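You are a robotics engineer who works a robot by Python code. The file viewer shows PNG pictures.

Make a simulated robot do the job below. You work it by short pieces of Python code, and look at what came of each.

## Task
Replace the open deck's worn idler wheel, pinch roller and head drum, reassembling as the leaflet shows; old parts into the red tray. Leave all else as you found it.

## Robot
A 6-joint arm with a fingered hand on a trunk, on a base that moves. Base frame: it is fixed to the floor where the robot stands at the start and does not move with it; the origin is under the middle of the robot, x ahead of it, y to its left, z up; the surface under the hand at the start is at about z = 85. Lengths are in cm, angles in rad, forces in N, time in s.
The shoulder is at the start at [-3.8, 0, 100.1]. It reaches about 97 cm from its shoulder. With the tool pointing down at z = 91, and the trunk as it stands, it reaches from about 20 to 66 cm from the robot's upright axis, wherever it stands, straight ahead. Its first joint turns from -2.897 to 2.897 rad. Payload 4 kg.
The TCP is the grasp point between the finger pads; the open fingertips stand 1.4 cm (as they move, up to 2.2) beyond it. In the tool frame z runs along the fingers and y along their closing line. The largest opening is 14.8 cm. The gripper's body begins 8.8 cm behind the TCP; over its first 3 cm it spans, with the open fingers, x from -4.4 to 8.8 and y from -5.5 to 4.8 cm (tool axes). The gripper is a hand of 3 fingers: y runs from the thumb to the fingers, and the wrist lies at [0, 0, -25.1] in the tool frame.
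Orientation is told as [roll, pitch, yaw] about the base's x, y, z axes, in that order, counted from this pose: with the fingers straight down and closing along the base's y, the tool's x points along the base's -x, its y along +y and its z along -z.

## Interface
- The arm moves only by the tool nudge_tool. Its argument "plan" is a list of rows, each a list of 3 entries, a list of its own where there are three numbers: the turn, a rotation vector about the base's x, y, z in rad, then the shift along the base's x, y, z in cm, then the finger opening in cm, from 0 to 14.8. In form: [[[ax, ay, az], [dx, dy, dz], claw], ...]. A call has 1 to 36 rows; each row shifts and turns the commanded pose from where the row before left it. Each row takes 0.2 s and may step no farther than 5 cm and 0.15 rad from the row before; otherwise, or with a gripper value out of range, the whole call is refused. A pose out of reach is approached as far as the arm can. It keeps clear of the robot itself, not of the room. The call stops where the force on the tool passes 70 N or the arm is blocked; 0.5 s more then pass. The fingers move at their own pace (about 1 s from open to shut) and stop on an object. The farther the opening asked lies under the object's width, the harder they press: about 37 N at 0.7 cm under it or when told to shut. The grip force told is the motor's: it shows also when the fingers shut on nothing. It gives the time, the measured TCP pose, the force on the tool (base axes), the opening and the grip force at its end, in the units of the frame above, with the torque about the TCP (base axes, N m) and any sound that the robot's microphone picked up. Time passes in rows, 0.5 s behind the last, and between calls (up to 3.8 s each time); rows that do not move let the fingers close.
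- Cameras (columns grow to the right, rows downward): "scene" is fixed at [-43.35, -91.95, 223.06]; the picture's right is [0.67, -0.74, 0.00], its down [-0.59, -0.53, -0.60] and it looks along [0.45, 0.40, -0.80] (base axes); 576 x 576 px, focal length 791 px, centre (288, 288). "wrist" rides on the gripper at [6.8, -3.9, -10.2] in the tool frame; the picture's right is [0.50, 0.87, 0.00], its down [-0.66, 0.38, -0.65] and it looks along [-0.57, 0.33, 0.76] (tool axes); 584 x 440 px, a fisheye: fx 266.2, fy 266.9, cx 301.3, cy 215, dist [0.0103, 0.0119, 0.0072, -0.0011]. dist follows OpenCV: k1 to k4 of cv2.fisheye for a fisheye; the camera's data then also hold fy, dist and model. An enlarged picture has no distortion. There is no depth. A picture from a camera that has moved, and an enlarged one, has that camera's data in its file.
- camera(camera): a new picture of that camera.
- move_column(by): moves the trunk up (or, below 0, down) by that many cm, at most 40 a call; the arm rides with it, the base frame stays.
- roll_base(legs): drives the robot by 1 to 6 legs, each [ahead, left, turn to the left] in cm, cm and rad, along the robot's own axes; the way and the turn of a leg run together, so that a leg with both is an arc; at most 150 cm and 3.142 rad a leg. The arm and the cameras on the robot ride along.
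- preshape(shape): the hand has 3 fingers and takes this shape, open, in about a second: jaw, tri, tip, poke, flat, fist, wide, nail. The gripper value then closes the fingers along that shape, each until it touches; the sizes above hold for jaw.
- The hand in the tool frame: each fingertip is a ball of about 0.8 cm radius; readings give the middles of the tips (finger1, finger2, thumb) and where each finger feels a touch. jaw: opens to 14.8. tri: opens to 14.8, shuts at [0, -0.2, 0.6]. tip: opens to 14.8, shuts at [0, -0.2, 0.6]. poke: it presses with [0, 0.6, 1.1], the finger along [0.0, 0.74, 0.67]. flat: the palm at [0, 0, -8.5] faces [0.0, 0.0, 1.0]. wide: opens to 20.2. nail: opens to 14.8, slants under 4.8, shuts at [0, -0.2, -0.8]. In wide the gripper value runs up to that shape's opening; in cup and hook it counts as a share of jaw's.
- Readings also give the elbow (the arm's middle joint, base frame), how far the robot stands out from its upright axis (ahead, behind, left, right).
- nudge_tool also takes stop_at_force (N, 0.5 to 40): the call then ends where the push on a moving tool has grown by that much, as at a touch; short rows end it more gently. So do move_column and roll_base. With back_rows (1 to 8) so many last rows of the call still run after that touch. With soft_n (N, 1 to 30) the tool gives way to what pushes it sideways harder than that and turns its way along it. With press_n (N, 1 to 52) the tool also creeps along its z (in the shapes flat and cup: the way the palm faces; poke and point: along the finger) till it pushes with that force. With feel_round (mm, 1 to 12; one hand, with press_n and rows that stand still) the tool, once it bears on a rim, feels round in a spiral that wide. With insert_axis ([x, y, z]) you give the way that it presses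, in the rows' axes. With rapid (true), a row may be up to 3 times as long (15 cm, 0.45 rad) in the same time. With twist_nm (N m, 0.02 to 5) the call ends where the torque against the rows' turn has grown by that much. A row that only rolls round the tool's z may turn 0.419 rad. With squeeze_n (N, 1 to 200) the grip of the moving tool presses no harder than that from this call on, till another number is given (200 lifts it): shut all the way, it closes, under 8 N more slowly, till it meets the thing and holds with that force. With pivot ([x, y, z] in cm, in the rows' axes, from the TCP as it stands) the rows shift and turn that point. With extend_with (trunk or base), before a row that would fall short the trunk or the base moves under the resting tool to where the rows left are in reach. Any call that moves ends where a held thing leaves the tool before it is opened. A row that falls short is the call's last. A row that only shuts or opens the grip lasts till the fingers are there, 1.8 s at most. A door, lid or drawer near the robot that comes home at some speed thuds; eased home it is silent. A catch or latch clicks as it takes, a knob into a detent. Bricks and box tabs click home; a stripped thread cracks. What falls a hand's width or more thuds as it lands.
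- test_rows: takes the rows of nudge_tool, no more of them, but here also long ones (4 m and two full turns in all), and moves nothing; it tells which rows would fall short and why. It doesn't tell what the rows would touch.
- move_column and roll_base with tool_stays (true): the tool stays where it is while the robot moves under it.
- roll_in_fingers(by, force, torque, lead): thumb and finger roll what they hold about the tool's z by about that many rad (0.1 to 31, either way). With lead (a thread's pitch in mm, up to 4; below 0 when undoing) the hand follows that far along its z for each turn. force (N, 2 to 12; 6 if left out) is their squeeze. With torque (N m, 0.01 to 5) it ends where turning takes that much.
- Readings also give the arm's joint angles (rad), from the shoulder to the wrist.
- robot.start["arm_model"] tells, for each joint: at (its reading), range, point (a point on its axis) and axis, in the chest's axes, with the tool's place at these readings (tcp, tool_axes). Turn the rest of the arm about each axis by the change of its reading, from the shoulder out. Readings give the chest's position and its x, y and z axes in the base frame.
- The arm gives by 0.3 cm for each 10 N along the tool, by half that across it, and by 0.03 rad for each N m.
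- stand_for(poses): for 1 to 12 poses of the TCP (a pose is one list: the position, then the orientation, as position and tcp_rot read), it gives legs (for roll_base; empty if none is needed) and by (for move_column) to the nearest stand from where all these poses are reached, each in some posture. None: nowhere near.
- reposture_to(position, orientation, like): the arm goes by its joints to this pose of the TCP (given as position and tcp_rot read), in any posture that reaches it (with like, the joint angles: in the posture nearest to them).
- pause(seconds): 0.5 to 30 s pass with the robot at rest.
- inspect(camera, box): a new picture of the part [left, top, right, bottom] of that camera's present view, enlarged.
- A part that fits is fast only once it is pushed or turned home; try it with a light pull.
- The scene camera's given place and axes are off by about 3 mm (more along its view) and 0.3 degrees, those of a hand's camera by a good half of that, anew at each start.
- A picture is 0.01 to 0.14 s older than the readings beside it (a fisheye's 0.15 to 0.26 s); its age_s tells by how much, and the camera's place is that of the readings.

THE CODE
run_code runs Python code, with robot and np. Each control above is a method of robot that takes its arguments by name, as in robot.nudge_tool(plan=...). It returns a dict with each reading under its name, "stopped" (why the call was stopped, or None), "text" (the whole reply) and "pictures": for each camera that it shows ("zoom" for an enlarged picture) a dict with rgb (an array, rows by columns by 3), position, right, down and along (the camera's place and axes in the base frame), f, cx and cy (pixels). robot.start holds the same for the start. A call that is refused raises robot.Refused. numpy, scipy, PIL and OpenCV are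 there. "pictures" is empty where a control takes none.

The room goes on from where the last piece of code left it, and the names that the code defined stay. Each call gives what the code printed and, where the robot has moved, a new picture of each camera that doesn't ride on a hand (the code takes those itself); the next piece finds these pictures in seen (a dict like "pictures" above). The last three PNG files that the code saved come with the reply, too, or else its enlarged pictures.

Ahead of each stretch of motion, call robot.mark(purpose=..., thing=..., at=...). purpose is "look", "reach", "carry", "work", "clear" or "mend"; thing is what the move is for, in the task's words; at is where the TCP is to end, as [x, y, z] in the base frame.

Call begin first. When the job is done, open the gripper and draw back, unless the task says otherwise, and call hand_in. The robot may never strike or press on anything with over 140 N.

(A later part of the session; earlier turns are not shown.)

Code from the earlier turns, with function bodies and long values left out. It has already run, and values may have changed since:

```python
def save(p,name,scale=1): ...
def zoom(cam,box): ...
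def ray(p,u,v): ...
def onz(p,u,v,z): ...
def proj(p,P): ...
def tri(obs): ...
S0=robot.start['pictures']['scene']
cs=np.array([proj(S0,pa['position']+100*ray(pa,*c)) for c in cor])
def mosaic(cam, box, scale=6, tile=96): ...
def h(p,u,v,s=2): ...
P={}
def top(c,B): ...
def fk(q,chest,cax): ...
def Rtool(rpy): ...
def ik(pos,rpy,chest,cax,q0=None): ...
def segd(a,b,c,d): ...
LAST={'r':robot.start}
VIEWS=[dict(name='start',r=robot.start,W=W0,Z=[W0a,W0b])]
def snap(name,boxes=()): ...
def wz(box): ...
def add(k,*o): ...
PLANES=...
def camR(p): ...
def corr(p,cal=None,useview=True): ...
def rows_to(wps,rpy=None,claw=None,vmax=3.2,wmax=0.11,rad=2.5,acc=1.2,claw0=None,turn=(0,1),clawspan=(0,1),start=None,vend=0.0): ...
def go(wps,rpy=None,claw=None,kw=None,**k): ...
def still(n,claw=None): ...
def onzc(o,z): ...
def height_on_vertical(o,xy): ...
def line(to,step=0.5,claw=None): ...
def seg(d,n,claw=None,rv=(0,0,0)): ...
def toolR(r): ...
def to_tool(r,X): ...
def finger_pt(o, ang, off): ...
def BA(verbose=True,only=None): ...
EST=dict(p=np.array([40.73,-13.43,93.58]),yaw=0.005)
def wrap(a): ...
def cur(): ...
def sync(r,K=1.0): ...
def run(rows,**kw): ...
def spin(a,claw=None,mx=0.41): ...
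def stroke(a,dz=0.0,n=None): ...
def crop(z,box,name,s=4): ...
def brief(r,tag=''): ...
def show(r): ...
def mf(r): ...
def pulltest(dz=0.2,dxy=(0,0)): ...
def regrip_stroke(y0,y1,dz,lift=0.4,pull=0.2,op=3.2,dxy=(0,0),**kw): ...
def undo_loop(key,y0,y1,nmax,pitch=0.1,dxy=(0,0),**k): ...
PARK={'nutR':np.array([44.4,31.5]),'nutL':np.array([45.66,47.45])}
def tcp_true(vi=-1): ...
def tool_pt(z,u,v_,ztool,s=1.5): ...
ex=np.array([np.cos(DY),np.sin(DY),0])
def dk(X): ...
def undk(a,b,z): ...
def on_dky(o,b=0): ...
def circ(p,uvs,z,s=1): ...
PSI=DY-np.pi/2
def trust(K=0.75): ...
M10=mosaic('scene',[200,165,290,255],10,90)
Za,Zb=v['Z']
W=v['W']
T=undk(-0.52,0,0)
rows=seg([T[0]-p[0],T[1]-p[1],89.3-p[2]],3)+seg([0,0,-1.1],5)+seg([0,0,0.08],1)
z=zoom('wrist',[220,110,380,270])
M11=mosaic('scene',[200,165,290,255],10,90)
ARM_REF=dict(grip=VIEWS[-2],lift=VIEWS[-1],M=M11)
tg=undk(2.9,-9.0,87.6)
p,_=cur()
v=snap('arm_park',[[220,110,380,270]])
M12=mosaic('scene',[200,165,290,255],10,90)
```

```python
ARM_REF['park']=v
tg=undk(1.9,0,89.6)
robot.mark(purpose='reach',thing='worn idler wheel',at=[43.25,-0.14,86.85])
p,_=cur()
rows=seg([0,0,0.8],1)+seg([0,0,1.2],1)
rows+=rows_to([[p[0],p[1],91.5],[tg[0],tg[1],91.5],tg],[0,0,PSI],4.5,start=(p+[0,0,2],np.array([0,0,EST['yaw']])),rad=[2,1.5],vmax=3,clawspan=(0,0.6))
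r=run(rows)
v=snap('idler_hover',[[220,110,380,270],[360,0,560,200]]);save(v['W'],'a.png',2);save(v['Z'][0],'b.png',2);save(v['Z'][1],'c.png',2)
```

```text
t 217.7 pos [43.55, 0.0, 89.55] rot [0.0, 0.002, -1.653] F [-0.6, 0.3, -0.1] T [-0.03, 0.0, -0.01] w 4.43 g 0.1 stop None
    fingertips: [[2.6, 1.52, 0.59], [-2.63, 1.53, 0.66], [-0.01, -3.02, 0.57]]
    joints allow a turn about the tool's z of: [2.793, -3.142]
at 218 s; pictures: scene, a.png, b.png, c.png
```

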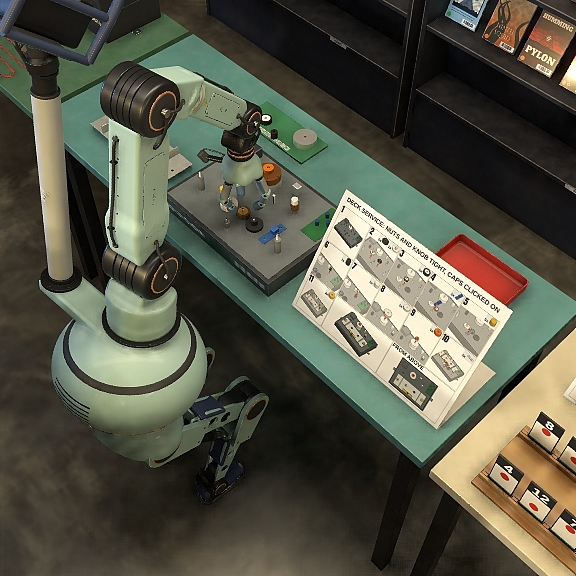

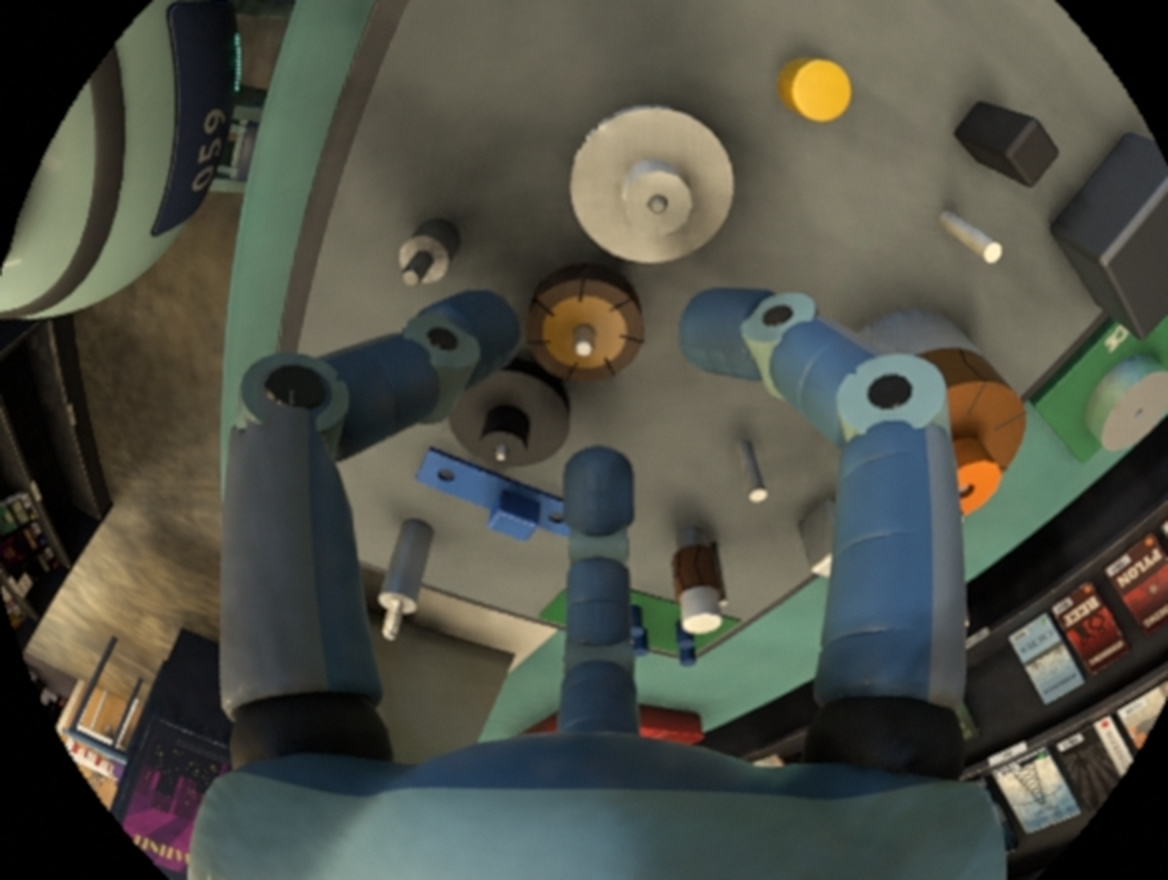

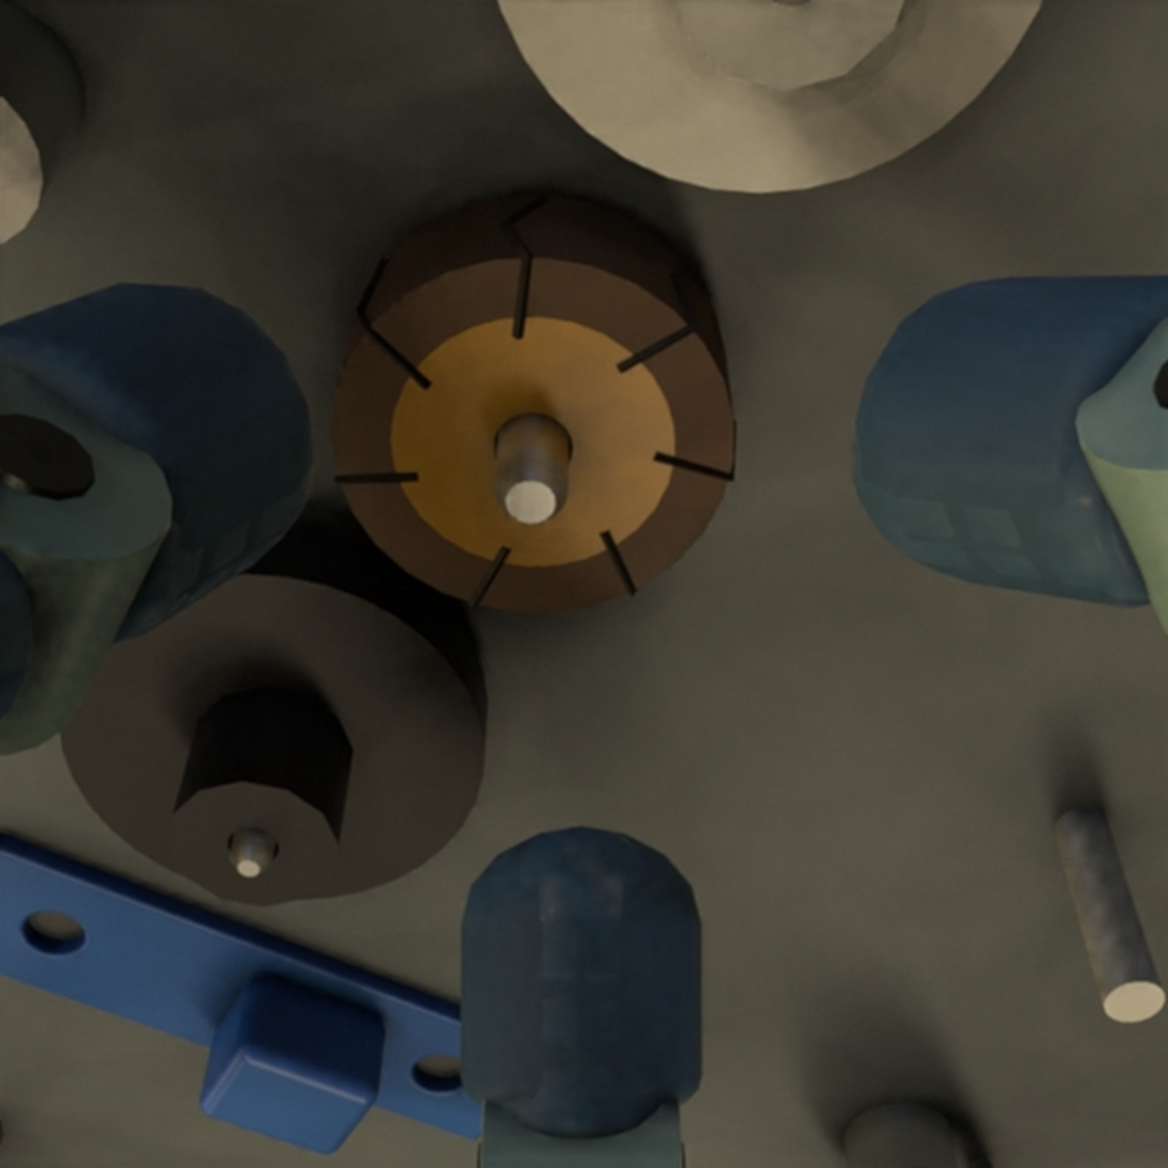

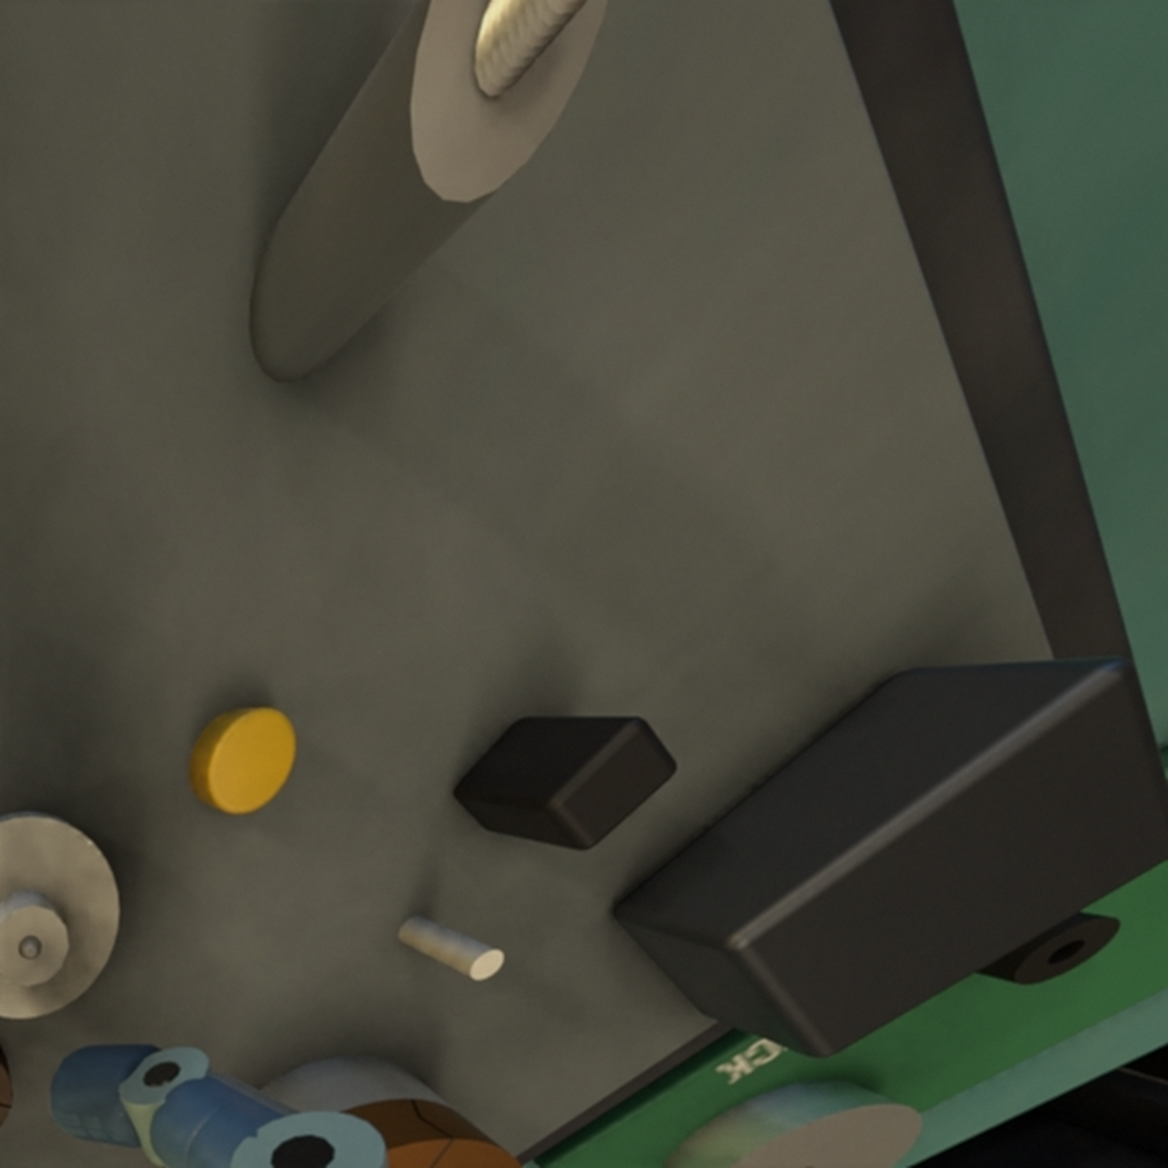

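```python
Za,Zb=v['Z'];W=v['W']
add('idlerpin',h(Za,530,502));add('spB',h(Za,249,867));add('pinR',h(Za,1134,1001));add('pinL',h(Zb,487,964));add('spW',h(Zb,30,949));add('frontpin',h(W,410,277));add('nutR',h(W,389,636));add('capW',h(W,703,622));add('newroller',h(Zb,1067,951))
add('capYpark',(M12,230,230),h(Zb,249,759),h(VIEWS[23]['Z'][1],309,831))
BA(only=['frontpin','idlerpin','capYpark','spW','spB'])
print(dk(P['idlerpin']),dk(P['frontpin']),dk(tcp_true()),dk(EST['p']));trust()
print('idler top',height_on_vertical(h(Za,533,443),P['idlerpin']))
p,_=cur();a0,b0,_=dk(P['idlerpin']);T=undk(a0+0.4,b0,0)
rows=seg([T[0]-p[0],T[1]-p[1],87.9-p[2]],3)+seg([0,0,-1.05],3)
r=run(rows,stop_at_force=4)
z=zoom('wrist',[220,110,380,270]);save(z,'a.png',2)
```

```text
idlerpin [43.25 -0.13 87.53] sd [0.04 0.04 0.1 ] res [0.03 0.01 0.01]
spW [43.07  4.41 87.98] sd [0.04 0.04 0.1 ] res [0.02 0.06 0.   0.01 0.   0.02]
spB [42.39 -4.55 87.97] sd [0.03 0.03 0.1 ] res [0.05 0.02 0.02 0.05 0.01 0.01]
frontpin [38.25  0.29 87.91] sd [0.04 0.04 0.1 ] res [0.01 0.02 0.01 0.01]
capYpark [45.47  8.83 86.38] sd [0.06 0.05 0.14] res [0.06 0.01 0.02]
s [-0.   -0.16 -0.58] [-0.5   1.84 -3.79] w [ 0.09 -0.07 -0.08] [-1.57  1.51  1.  ] sd [0.03 0.07 0.08] [1.15 1.41 1.54] cost 84.5
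9 nutL_hover [-0.09 -0.05  0.11] [-0.4  -0.83 -0.21]
12 plate_hover [0.03 0.01 0.05] [ 0.82  0.48 -1.18]
15 plate_settle [ 0.07  0.01 -0.06] [-0.06  0.11 -0.64]
19 capY_hover [-0.02  0.07  0.08] [ 0.14 -2.46  2.26]
23 arm_hover [ 0.09 -0.03  0.03] [ 0.6  -2.68 -3.26]
24 arm_grip [0.05 0.01 0.01] [-0.42 -0.    1.41]
25 arm_lift [-0.06  0.   -0.02] [ 0.04  0.5  -0.09]
27 idler_hover [ 0.   -0.08  0.15] [-2.01  1.13 -1.28]
[ 1.5   0.02 87.53] [-3.52  0.03 87.91] [ 1.79  0.06 89.71] [ 1.86  0.07 89.58]
idler top [43.25 -0.13 86.62]
t 219.4 pos [43.53, -0.08, 86.77] rot [0.0, 0.002, -1.653] F [-0.3, 0.1, 0.4] T [0.0, -0.01, 0.0] w 4.43 g 0.0 stop None
    fingertips: [[2.6, 1.52, 0.59], [-2.63, 1.53, 0.66], [-0.01, -3.02, 0.57]]
    joints allow a turn about the tool's z of: [2.793, -3.142]
at 219 s; pictures: scene, a.png
```

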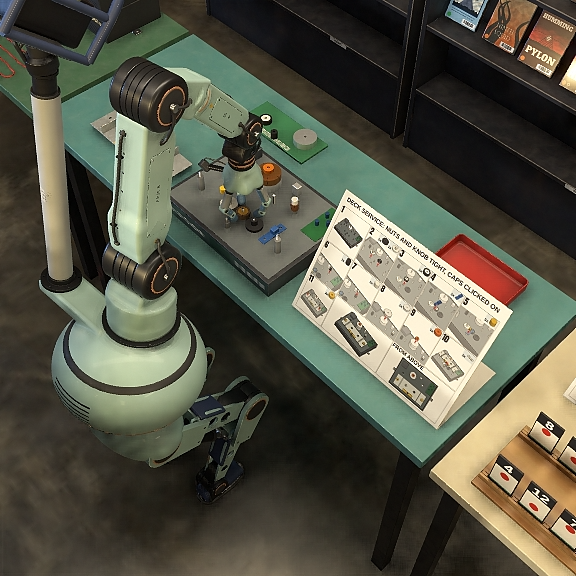

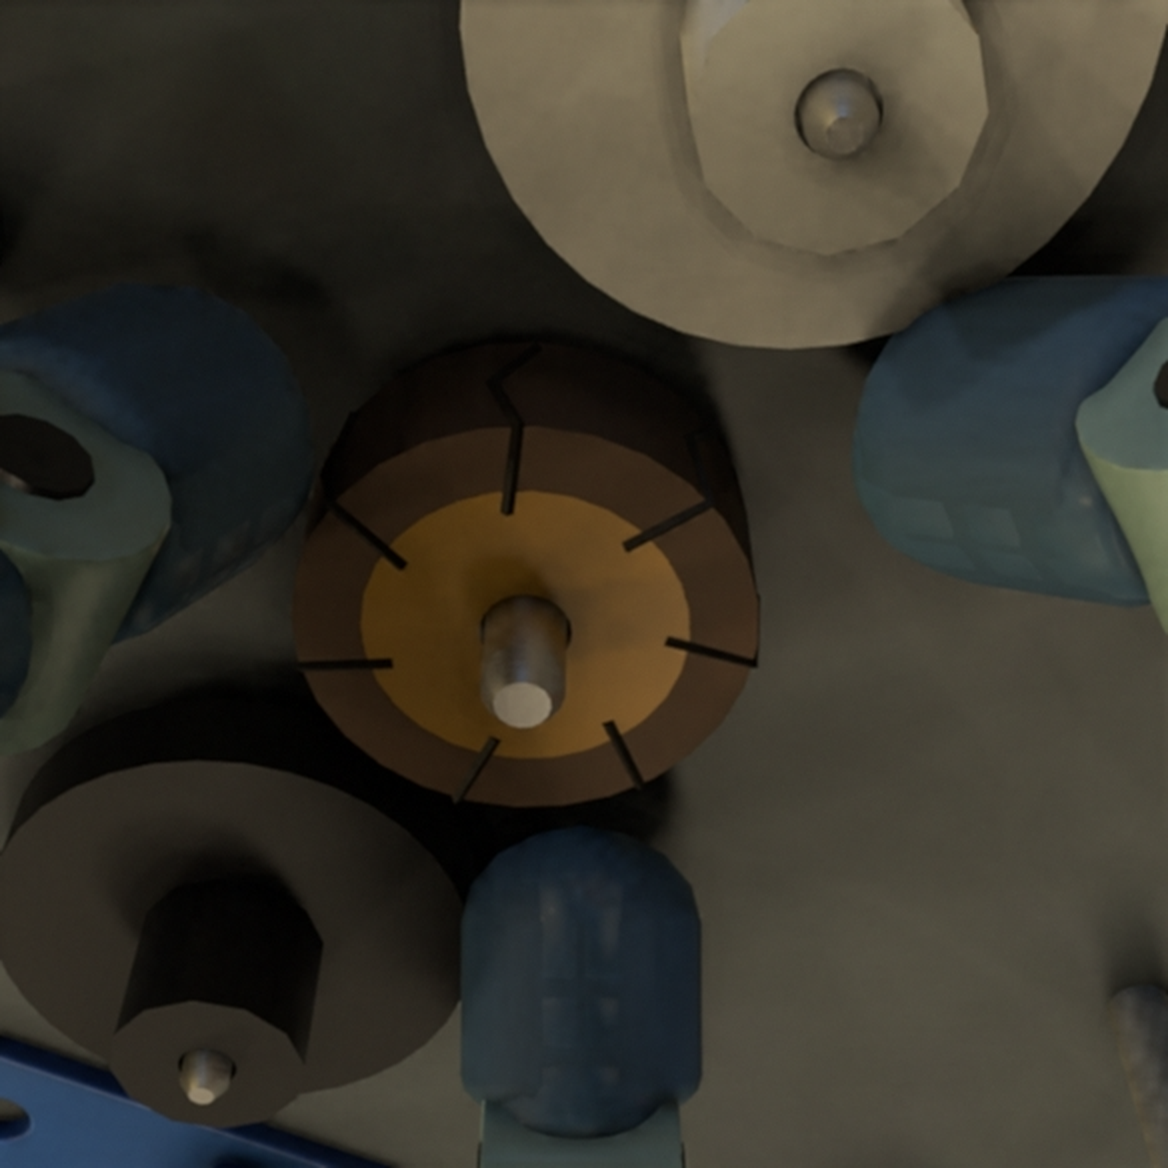

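```python
r=run(seg(-0.18*ex,1,4.0)+seg(-0.17*ex,1,3.5)+still(3,0),squeeze_n=9)
v=snap('idler_grip',[[220,110,380,270]]);save(v['Z'][0],'a.png',2);IDL_TCP=EST['p'].copy();IDL_REF=dict(grip=v)
robot.mark(purpose='carry',thing='worn idler wheel, off its pin into the red tray',at=[68,-43,82])
r=run(seg([0,0,0.8],2,0)+seg([0,0,2.2],3,0))
v=snap('idler_lift',[[220,110,380,270]]);IDL_REF['lift']=v
MT=mosaic('scene',[420,220,540,320],8,90);save(MT,'c.png')
save(VIEWS[1]['W']['rgb'][0:170,0:130],'b.png',6)
```

```text
t 221.0 pos [43.39, -0.1, 86.79] rot [0.0, 0.004, -1.653] F [0.4, 1.0, -0.6] T [0.02, 0.01, 0.0] w 3.1 g 6.0 stop None
    mean force: [-0.59, -0.23, -0.15]
    fingertips: [[1.79, 1.11, 0.55], [-1.88, 1.18, 0.59], [0.03, -2.43, 0.62]]
    touch: [[1.41, 0.72, 0.54], [-1.46, 0.77, 0.57], [-0.11, -1.77, 0.66]]
    joints allow a turn about the tool's z of: [2.793, -3.142]
t 222.5 pos [43.35, 0.02, 89.91] rot [0.0, 0.004, -1.653] F [-1.0, 0.1, 0.6] T [0.01, -0.04, 0.05] w 3.08 g 6.3 stop None
    fingertips: [[1.79, 1.11, 0.55], [-1.88, 1.18, 0.59], [0.03, -2.43, 0.62]]
    touch: [[1.39, 0.75, 0.57], [-1.45, 0.82, 0.6], [0.0, -1.75, 0.59]]
    joints allow a turn about the tool's z of: [2.793, -3.142]
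at 222 s; pictures: scene, a.png, c.png, b.png
```

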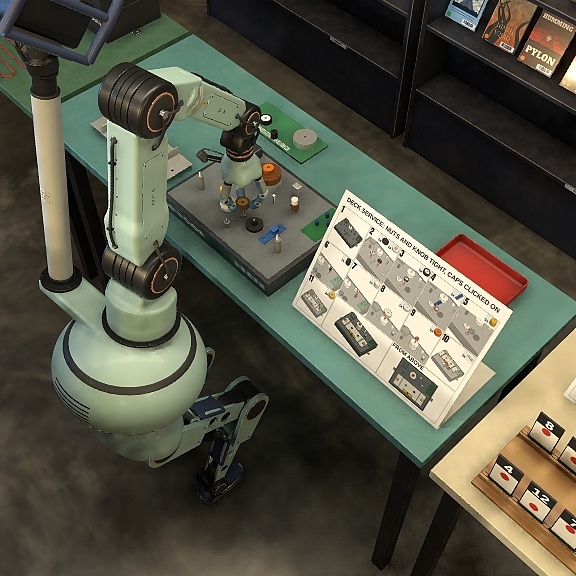

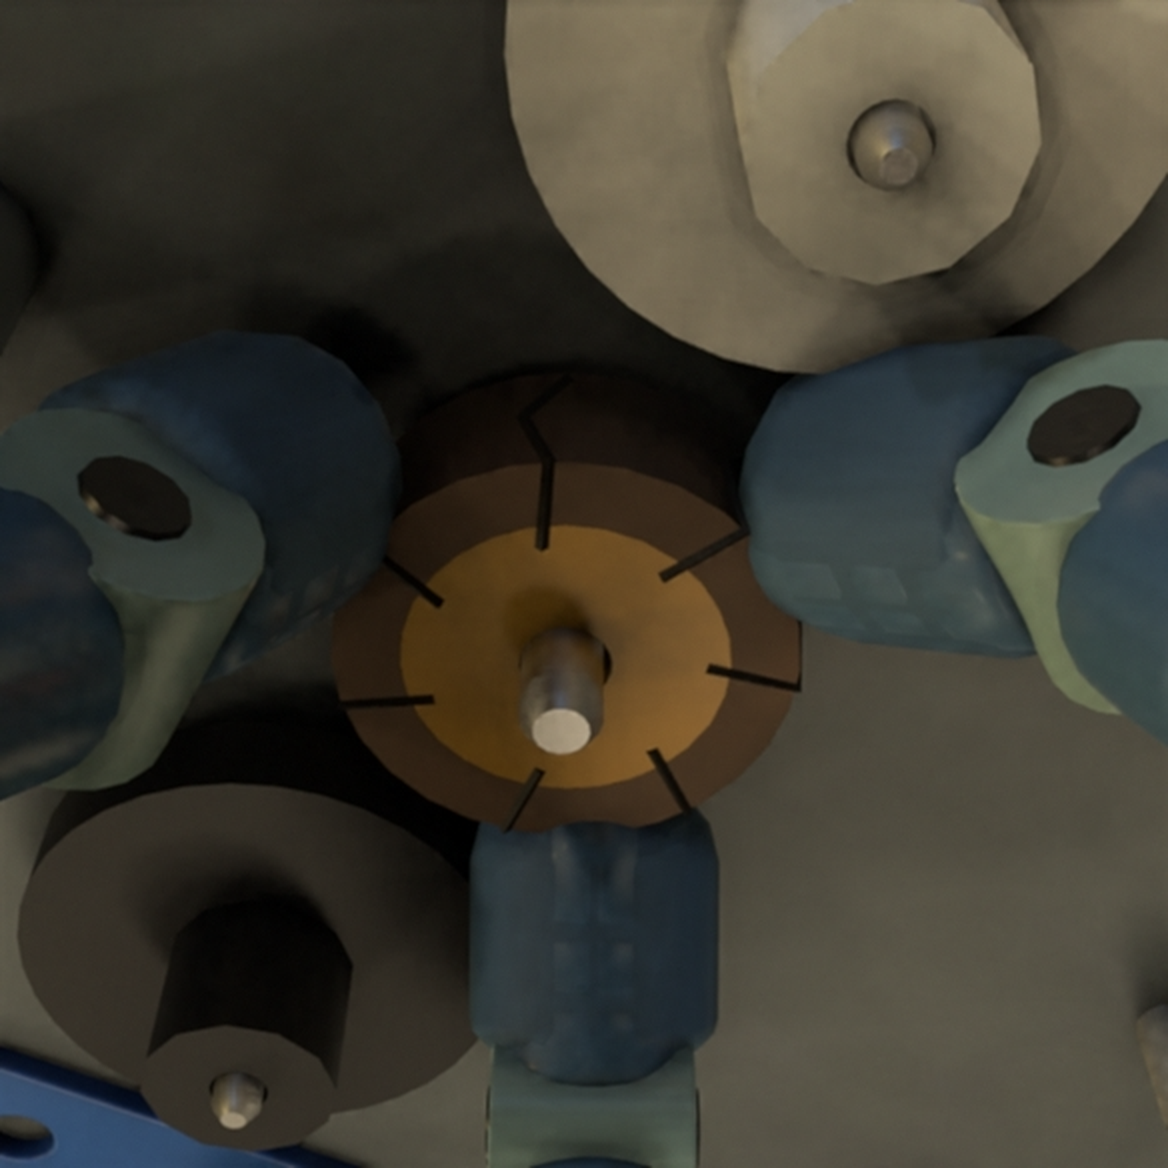

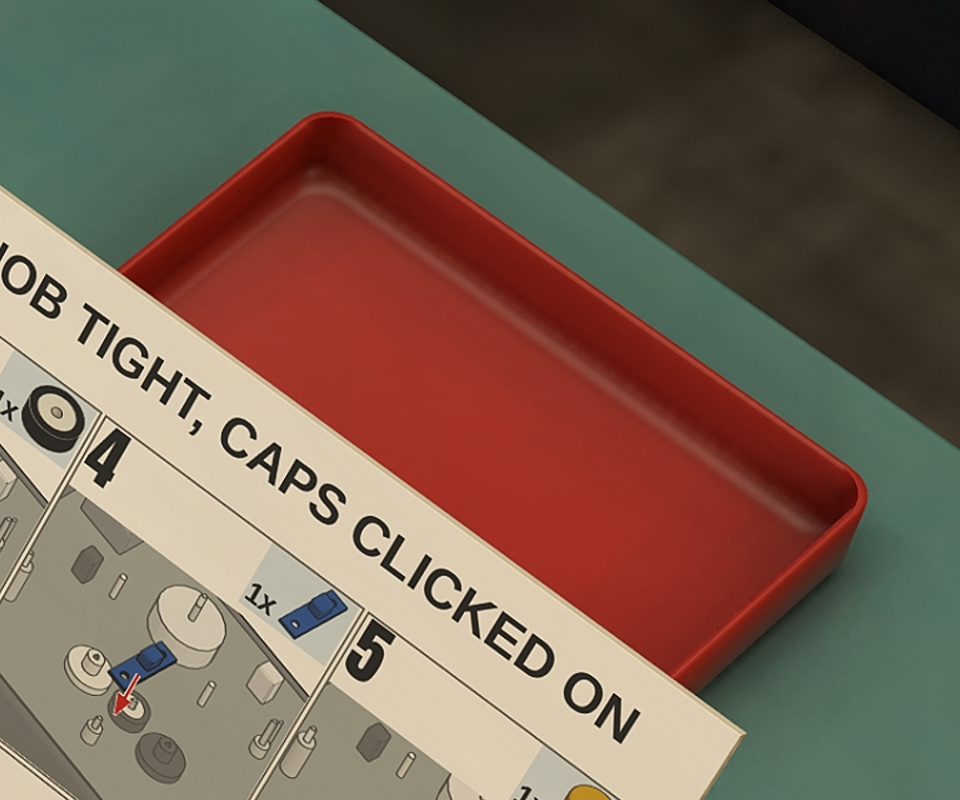

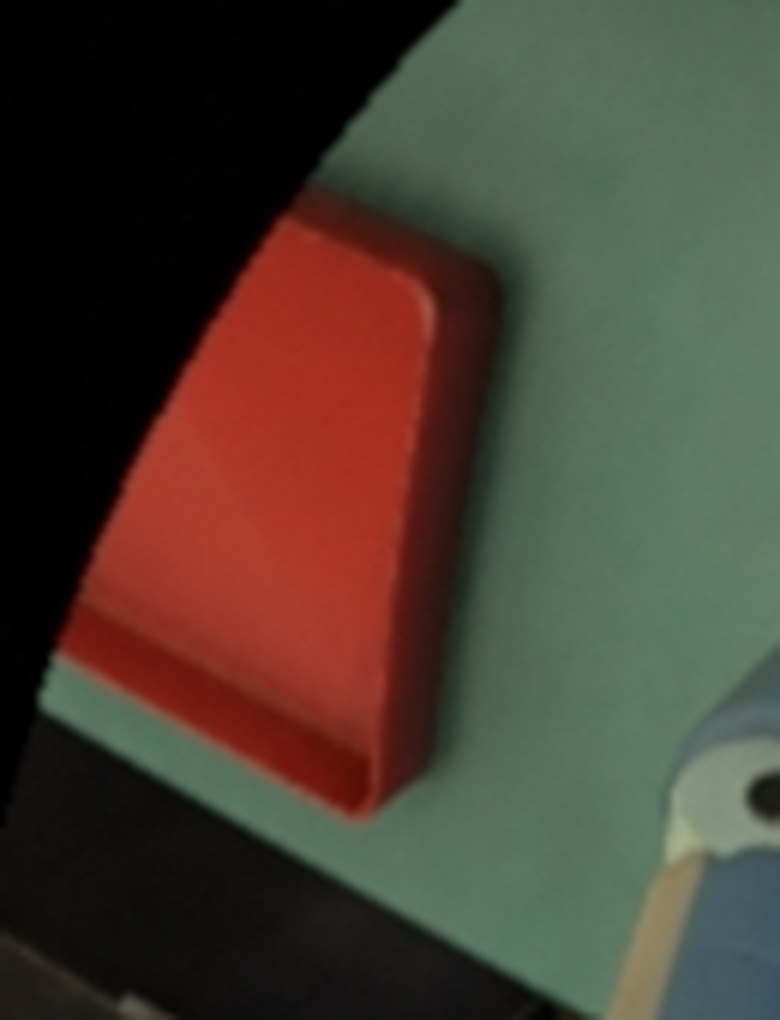

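```python
W1=VIEWS[1]['W']
X,e=tri([(corr(MT),331,112),(corr(W1),*h(W1,366,820,6)[1:])]);print('rear-left rim',X,e)
zr=X[2]
print('front-left rim',onzc(h(W1,428,290,6),zr),'rear-right',onzc((MT,866,487),zr),'side pts',onzc((MT,118,272),zr),onzc((MT,675,680),zr))
Sc=corr(S0)
BL=onz(Sc,*cs[3],80.1);BR=onz(Sc,*cs[2],80.1);e=(BR-BL)/np.linalg.norm(BR-BL)
def top(c,B):
    d=ray(Sc,*c);t=((B-Sc['position'])@e)/(d@e);return Sc['position']+t*d
TL=top(cs[0],BL);TR=top(cs[1],BR);print(BL,TL,TR)
r=LAST['r'];ch=np.array(r['chest position']);cax=r['chest axes'];q0=r['joint angles']
def clear(p,yaw=PSI):
    q,err,pp=ik(np.array(p,float),[0,0,yaw],ch,cax,q0)
    fore=segd(pp[4]-(pp[5]-pp[4])*0.5,pp[5],TL,TR);up=segd(pp[1],pp[3],TL,TR);hand=segd(pp[5],np.array(p,float),TL,TR)
    return f'{p} q3 {q[3]:.2f} q6 {q[6]:.2f} err {err:.2f} fore {fore:.1f} upper {up:.1f} hand {hand:.1f} elbow {pp[3]}'
for p in [(63,-43,81.9),(64,-44,81.9),(68,-44,81.9),(65,-47,82.5),(64,-50,82),(65,-52,82.5),(64,-44,88),(64,-30,90),(64,-20,93),(62,-15,94),(64,-36,88)]: print(clear(p))
```

```text
rear-left rim [ 74.87 -40.67  83.04] [0.03402966193188812, 0.03402966193187186]
front-left rim [ 60.43 -39.6   83.04] rear-right [ 73.4  -59.76  83.04] side pts [ 65.64 -39.63  83.04] [ 64.09 -59.46  83.04]
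[ 34.43 -23.44  80.1 ] [ 49.6  -24.65 106.07] [ 45.84 -66.87 106.54]
(63, -43, 81.9) q3 1.10 q6 -0.64 err 0.00 fore 8.6 upper 17.6 hand 15.0 elbow [ 38.09 -21.96 119.07]
(64, -44, 81.9) q3 1.01 q6 -0.63 err 0.00 fore 8.4 upper 16.0 hand 16.1 elbow [ 38.62 -22.71 117.54]
(68, -44, 81.9) q3 0.74 q6 -0.58 err 0.00 fore 7.3 upper 11.4 hand 20.0 elbow [ 40.58 -23.44 112.91]
(65, -47, 82.5) q3 0.79 q6 -0.64 err 0.00 fore 7.5 upper 13.2 hand 17.3 elbow [ 39.11 -24.73 114.15]
(64, -50, 82) q3 0.67 q6 -0.68 err 0.00 fore 5.9 upper 12.1 hand 16.6 elbow [ 38.71 -26.61 111.87]
(65, -52, 82.5) q3 0.21 q6 -0.66 err 0.15 fore 1.5 upper 10.4 hand 17.6 elbow [ 39.   -28.9  103.95]
(64, -44, 88) q3 0.94 q6 -0.63 err 0.00 fore 12.0 upper 18.1 hand 16.1 elbow [ 37.71 -22.14 119.44]
(64, -30, 90) q3 1.36 q6 -0.44 err 0.00 fore 15.0 upper 27.2 hand 14.8 elbow [ 35.48 -13.97 126.87]
(64, -20, 93) q3 1.49 q6 -0.26 err 0.00 fore 18.5 upper 32.1 hand 15.1 elbow [ 33.16  -9.27 130.03]
(62, -15, 94) q3 1.61 q6 -0.17 err 0.00 fore 20.3 upper 35.0 hand 15.7 elbow [ 30.68  -7.13 131.99]
(64, -36, 88) q3 1.23 q6 -0.53 err 0.00 fore 13.3 upper 23.3 hand 15.3 elbow [ 36.78 -17.34 124.04]
at 222 s; pictures: none, as the robot has not moved
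```

```python
p,_=cur()
rows=rows_to([[p[0],p[1],94.8],[64.5,-14,94.8],[64.3,-44.2,90],[64.3,-44.2,83.0]],[0,0,-2.44],rad=[3,9,4.5],vmax=4)
print(len(rows),robot.test_rows(plan=rows)['text'])
r=run(rows);print(r['joint angles'],r['elbow'])
v=snap('tray1',[]);save(v['W'],'a.png',2)
save(mosaic('scene',[300,130,540,330],5,120),'c.png')
```

```text
20 every row is in reach
fingertips at the last pose, as now bent (base frame): [[66.3, -43.9, 82.4], [63.6, -46.4, 82.3], [62.7, -42.4, 82.3]]
t 227.0 pos [64.06, -44.13, 83.14] rot [-0.001, -0.003, -2.444] F [0.7, 0.5, 0.3] T [0.01, -0.01, -0.02] w 3.06 g 8.3 stop None
    fingertips: [[1.79, 1.11, 0.55], [-1.93, 1.09, 0.62], [0.04, -2.25, 0.65]]
    touch: [[1.39, 0.63, 0.51], [-1.46, 0.87, 0.59], [-0.12, -1.81, 0.6]]
    joints allow a turn about the tool's z of: [2.793, -3.142]
[0.668, 0.822, 0.0, 0.983, 0.131, 1.183, 0.161] [38.51, -22.81, 117.65]
at 227 s; pictures: scene, a.png, c.png
```

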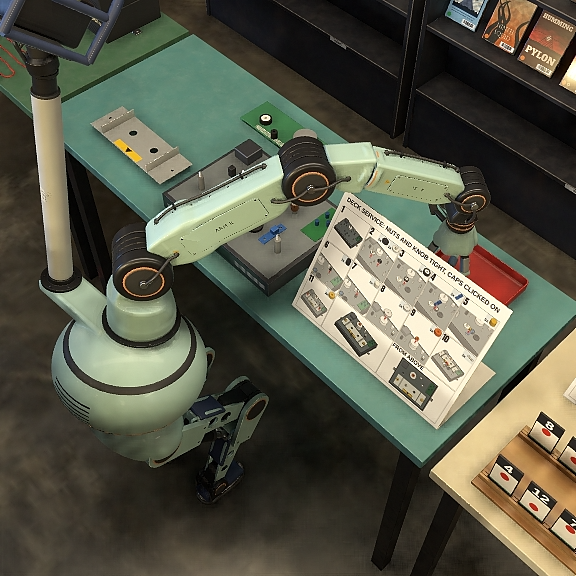

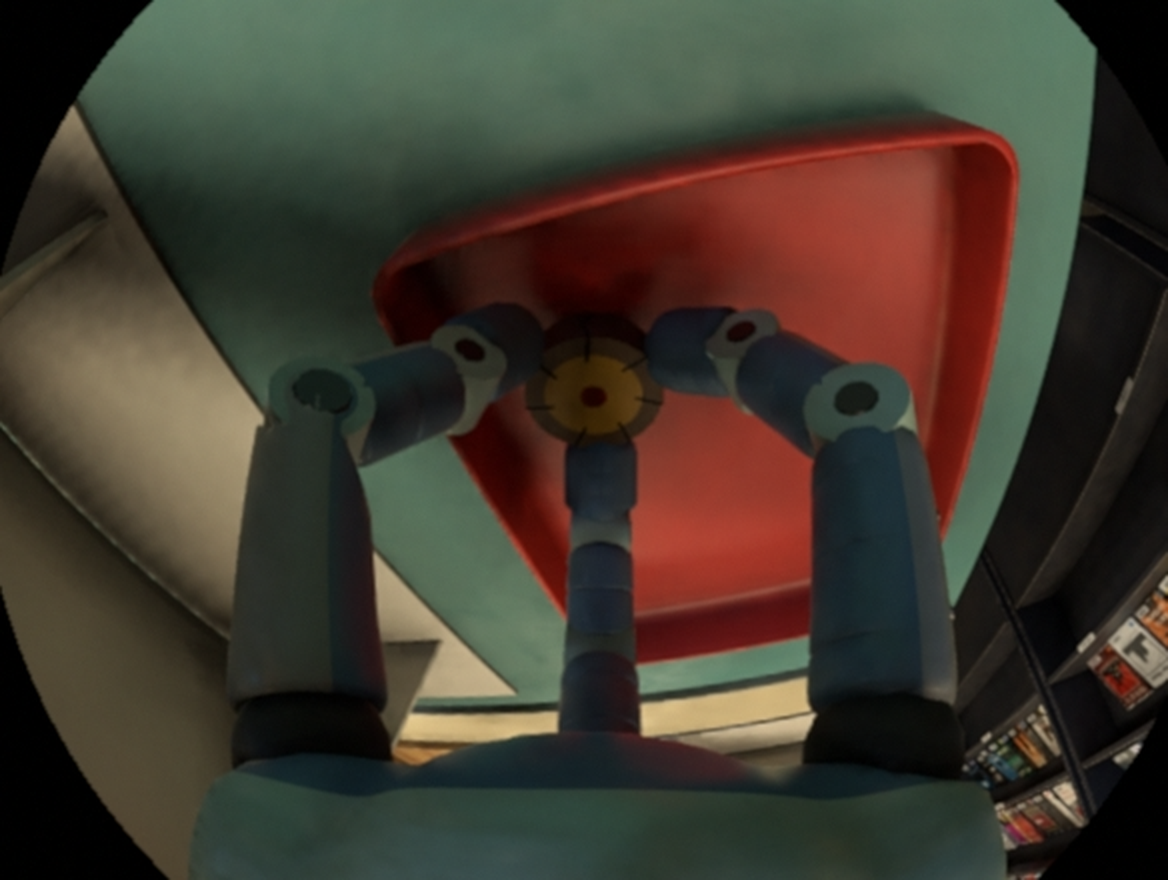

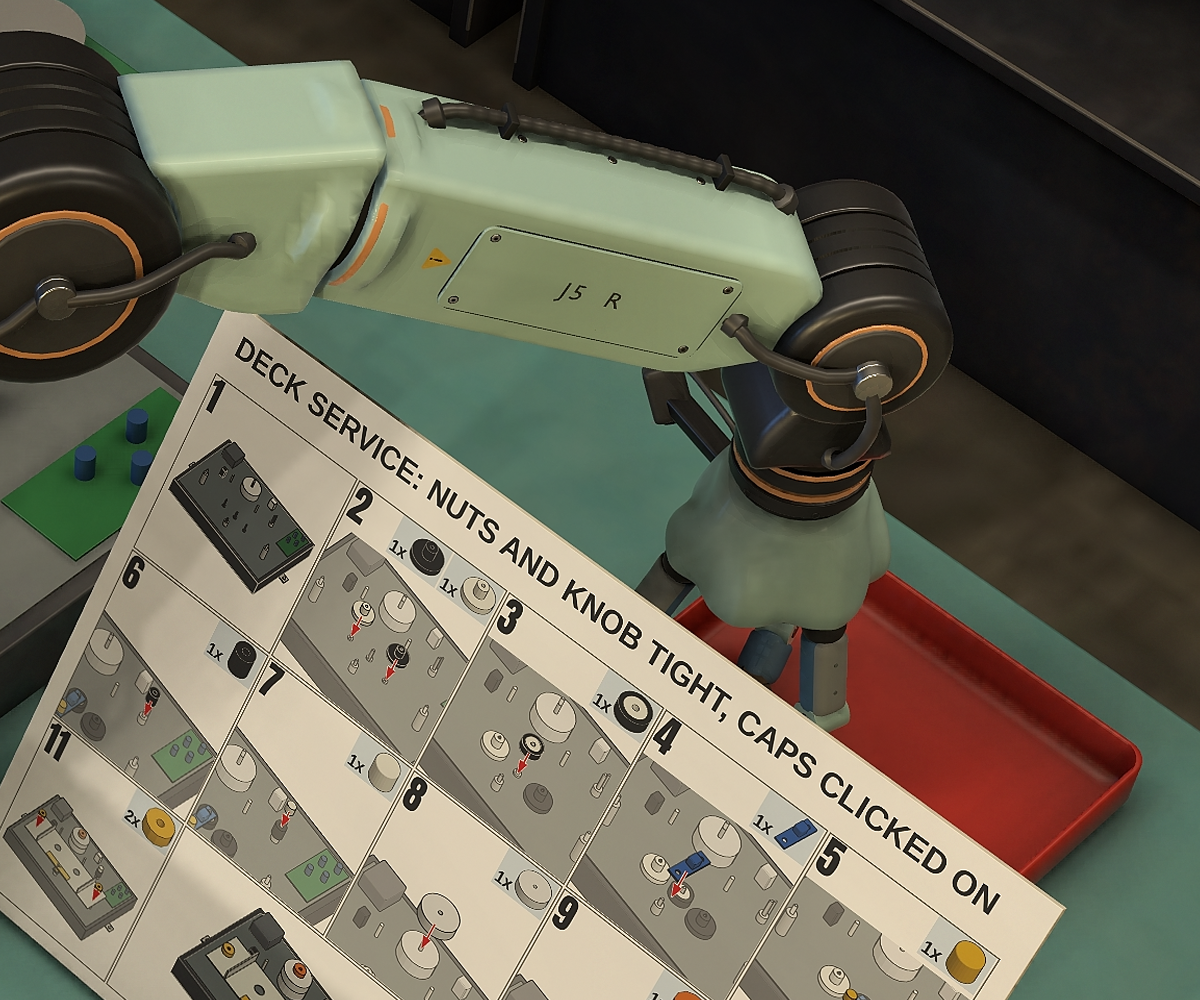

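```python
r=run(seg([0.15,-0.05,-0.6],2)+seg([0,0,-1.1],5),stop_at_force=2.5)
robot.mark(purpose='clear',thing='worn idler wheel',at=[64.3,-44.2,88])
r=run(still(1,3.9))
v=snap('tray1b',[]);save(v['W'],'b.png',2)
NI=P['newidler'];print(NI)
robot.mark(purpose='reach',thing='new idler wheel',at=[round(NI[0],1),round(NI[1],1),82.1])
p,_=cur()
rows=seg([0,0,0.8],1)+seg([0,0,1.7],1)
rows+=rows_to([[p[0],p[1],91],[68,-15,93],[NI[0],NI[1],91],[NI[0],NI[1],85.0]],[0,0,PSI],4.4,start=(p+[0,0,2.5],np.array([0,0,EST['yaw']])),rad=[4,8,5],vmax=4.3,clawspan=(0.2,0.6))
print(len(rows),robot.test_rows(plan=rows)['text'])
r=run(rows)
v=snap('newidler_hover',[[220,110,380,270],[120,200,320,400]]);save(v['W'],'a.png',2);save(v['Z'][0],'c.png',2)
```

```text
t 228.8 pos [64.35, -44.26, 81.86] rot [0.001, -0.003, -2.442] F [0.6, 0.4, 0.6] T [0.0, 0.04, 0.0] w 3.06 g 8.8 stop stopped in row 7: the force on the tool changed by as much as was asked; the commanded pose now lies on the row's line, as far along as the tool got
    fingertips: [[1.79, 1.11, 0.55], [-1.89, 1.25, 0.66], [0.04, -2.25, 0.65]]
    touch: [[1.38, 0.7, 0.45], [-1.52, 0.76, 0.62], [-0.09, -1.78, 0.63]]
    joints allow a turn about the tool's z of: [2.793, -3.142]
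    stopped in row 7: the force on the tool changed by as much as was asked; the commanded pose now lies on the row's line, as far along as the tool got
t 229.7 pos [64.54, -44.25, 81.95] rot [-0.001, -0.001, -2.442] F [0.0, 0.4, 1.3] T [-0.03, 0.02, 0.03] w 3.73 g 0.0 stop None
    mean force: [0.01, 0.05, 0.5]
    fingertips: [[2.03, 1.31, 0.61], [-2.21, 1.33, 0.66], [0.05, -2.63, 0.57]]
    joints allow a turn about the tool's z of: [2.793, -3.142]
[74.33 21.82 82.21]
24 every row is in reach
fingertips at the last pose, as now bent (base frame): [[75.8, 23.8, 84.4], [75.4, 19.5, 84.4], [71.6, 22.0, 84.4]]
t 234.8 pos [74.34, 21.95, 85.08] rot [0.006, 0.005, -1.649] F [-0.4, -0.2, -0.1] T [-0.02, -0.01, -0.01] w 4.31 g 0.1 stop None
    fingertips: [[2.64, 1.5, 0.6], [-2.59, 1.43, 0.62], [0.0, -2.89, 0.65]]
    joints allow a turn about the tool's z of: [2.443, -3.491]
at 235 s; pictures: scene, b.png, a.png, c.png
```

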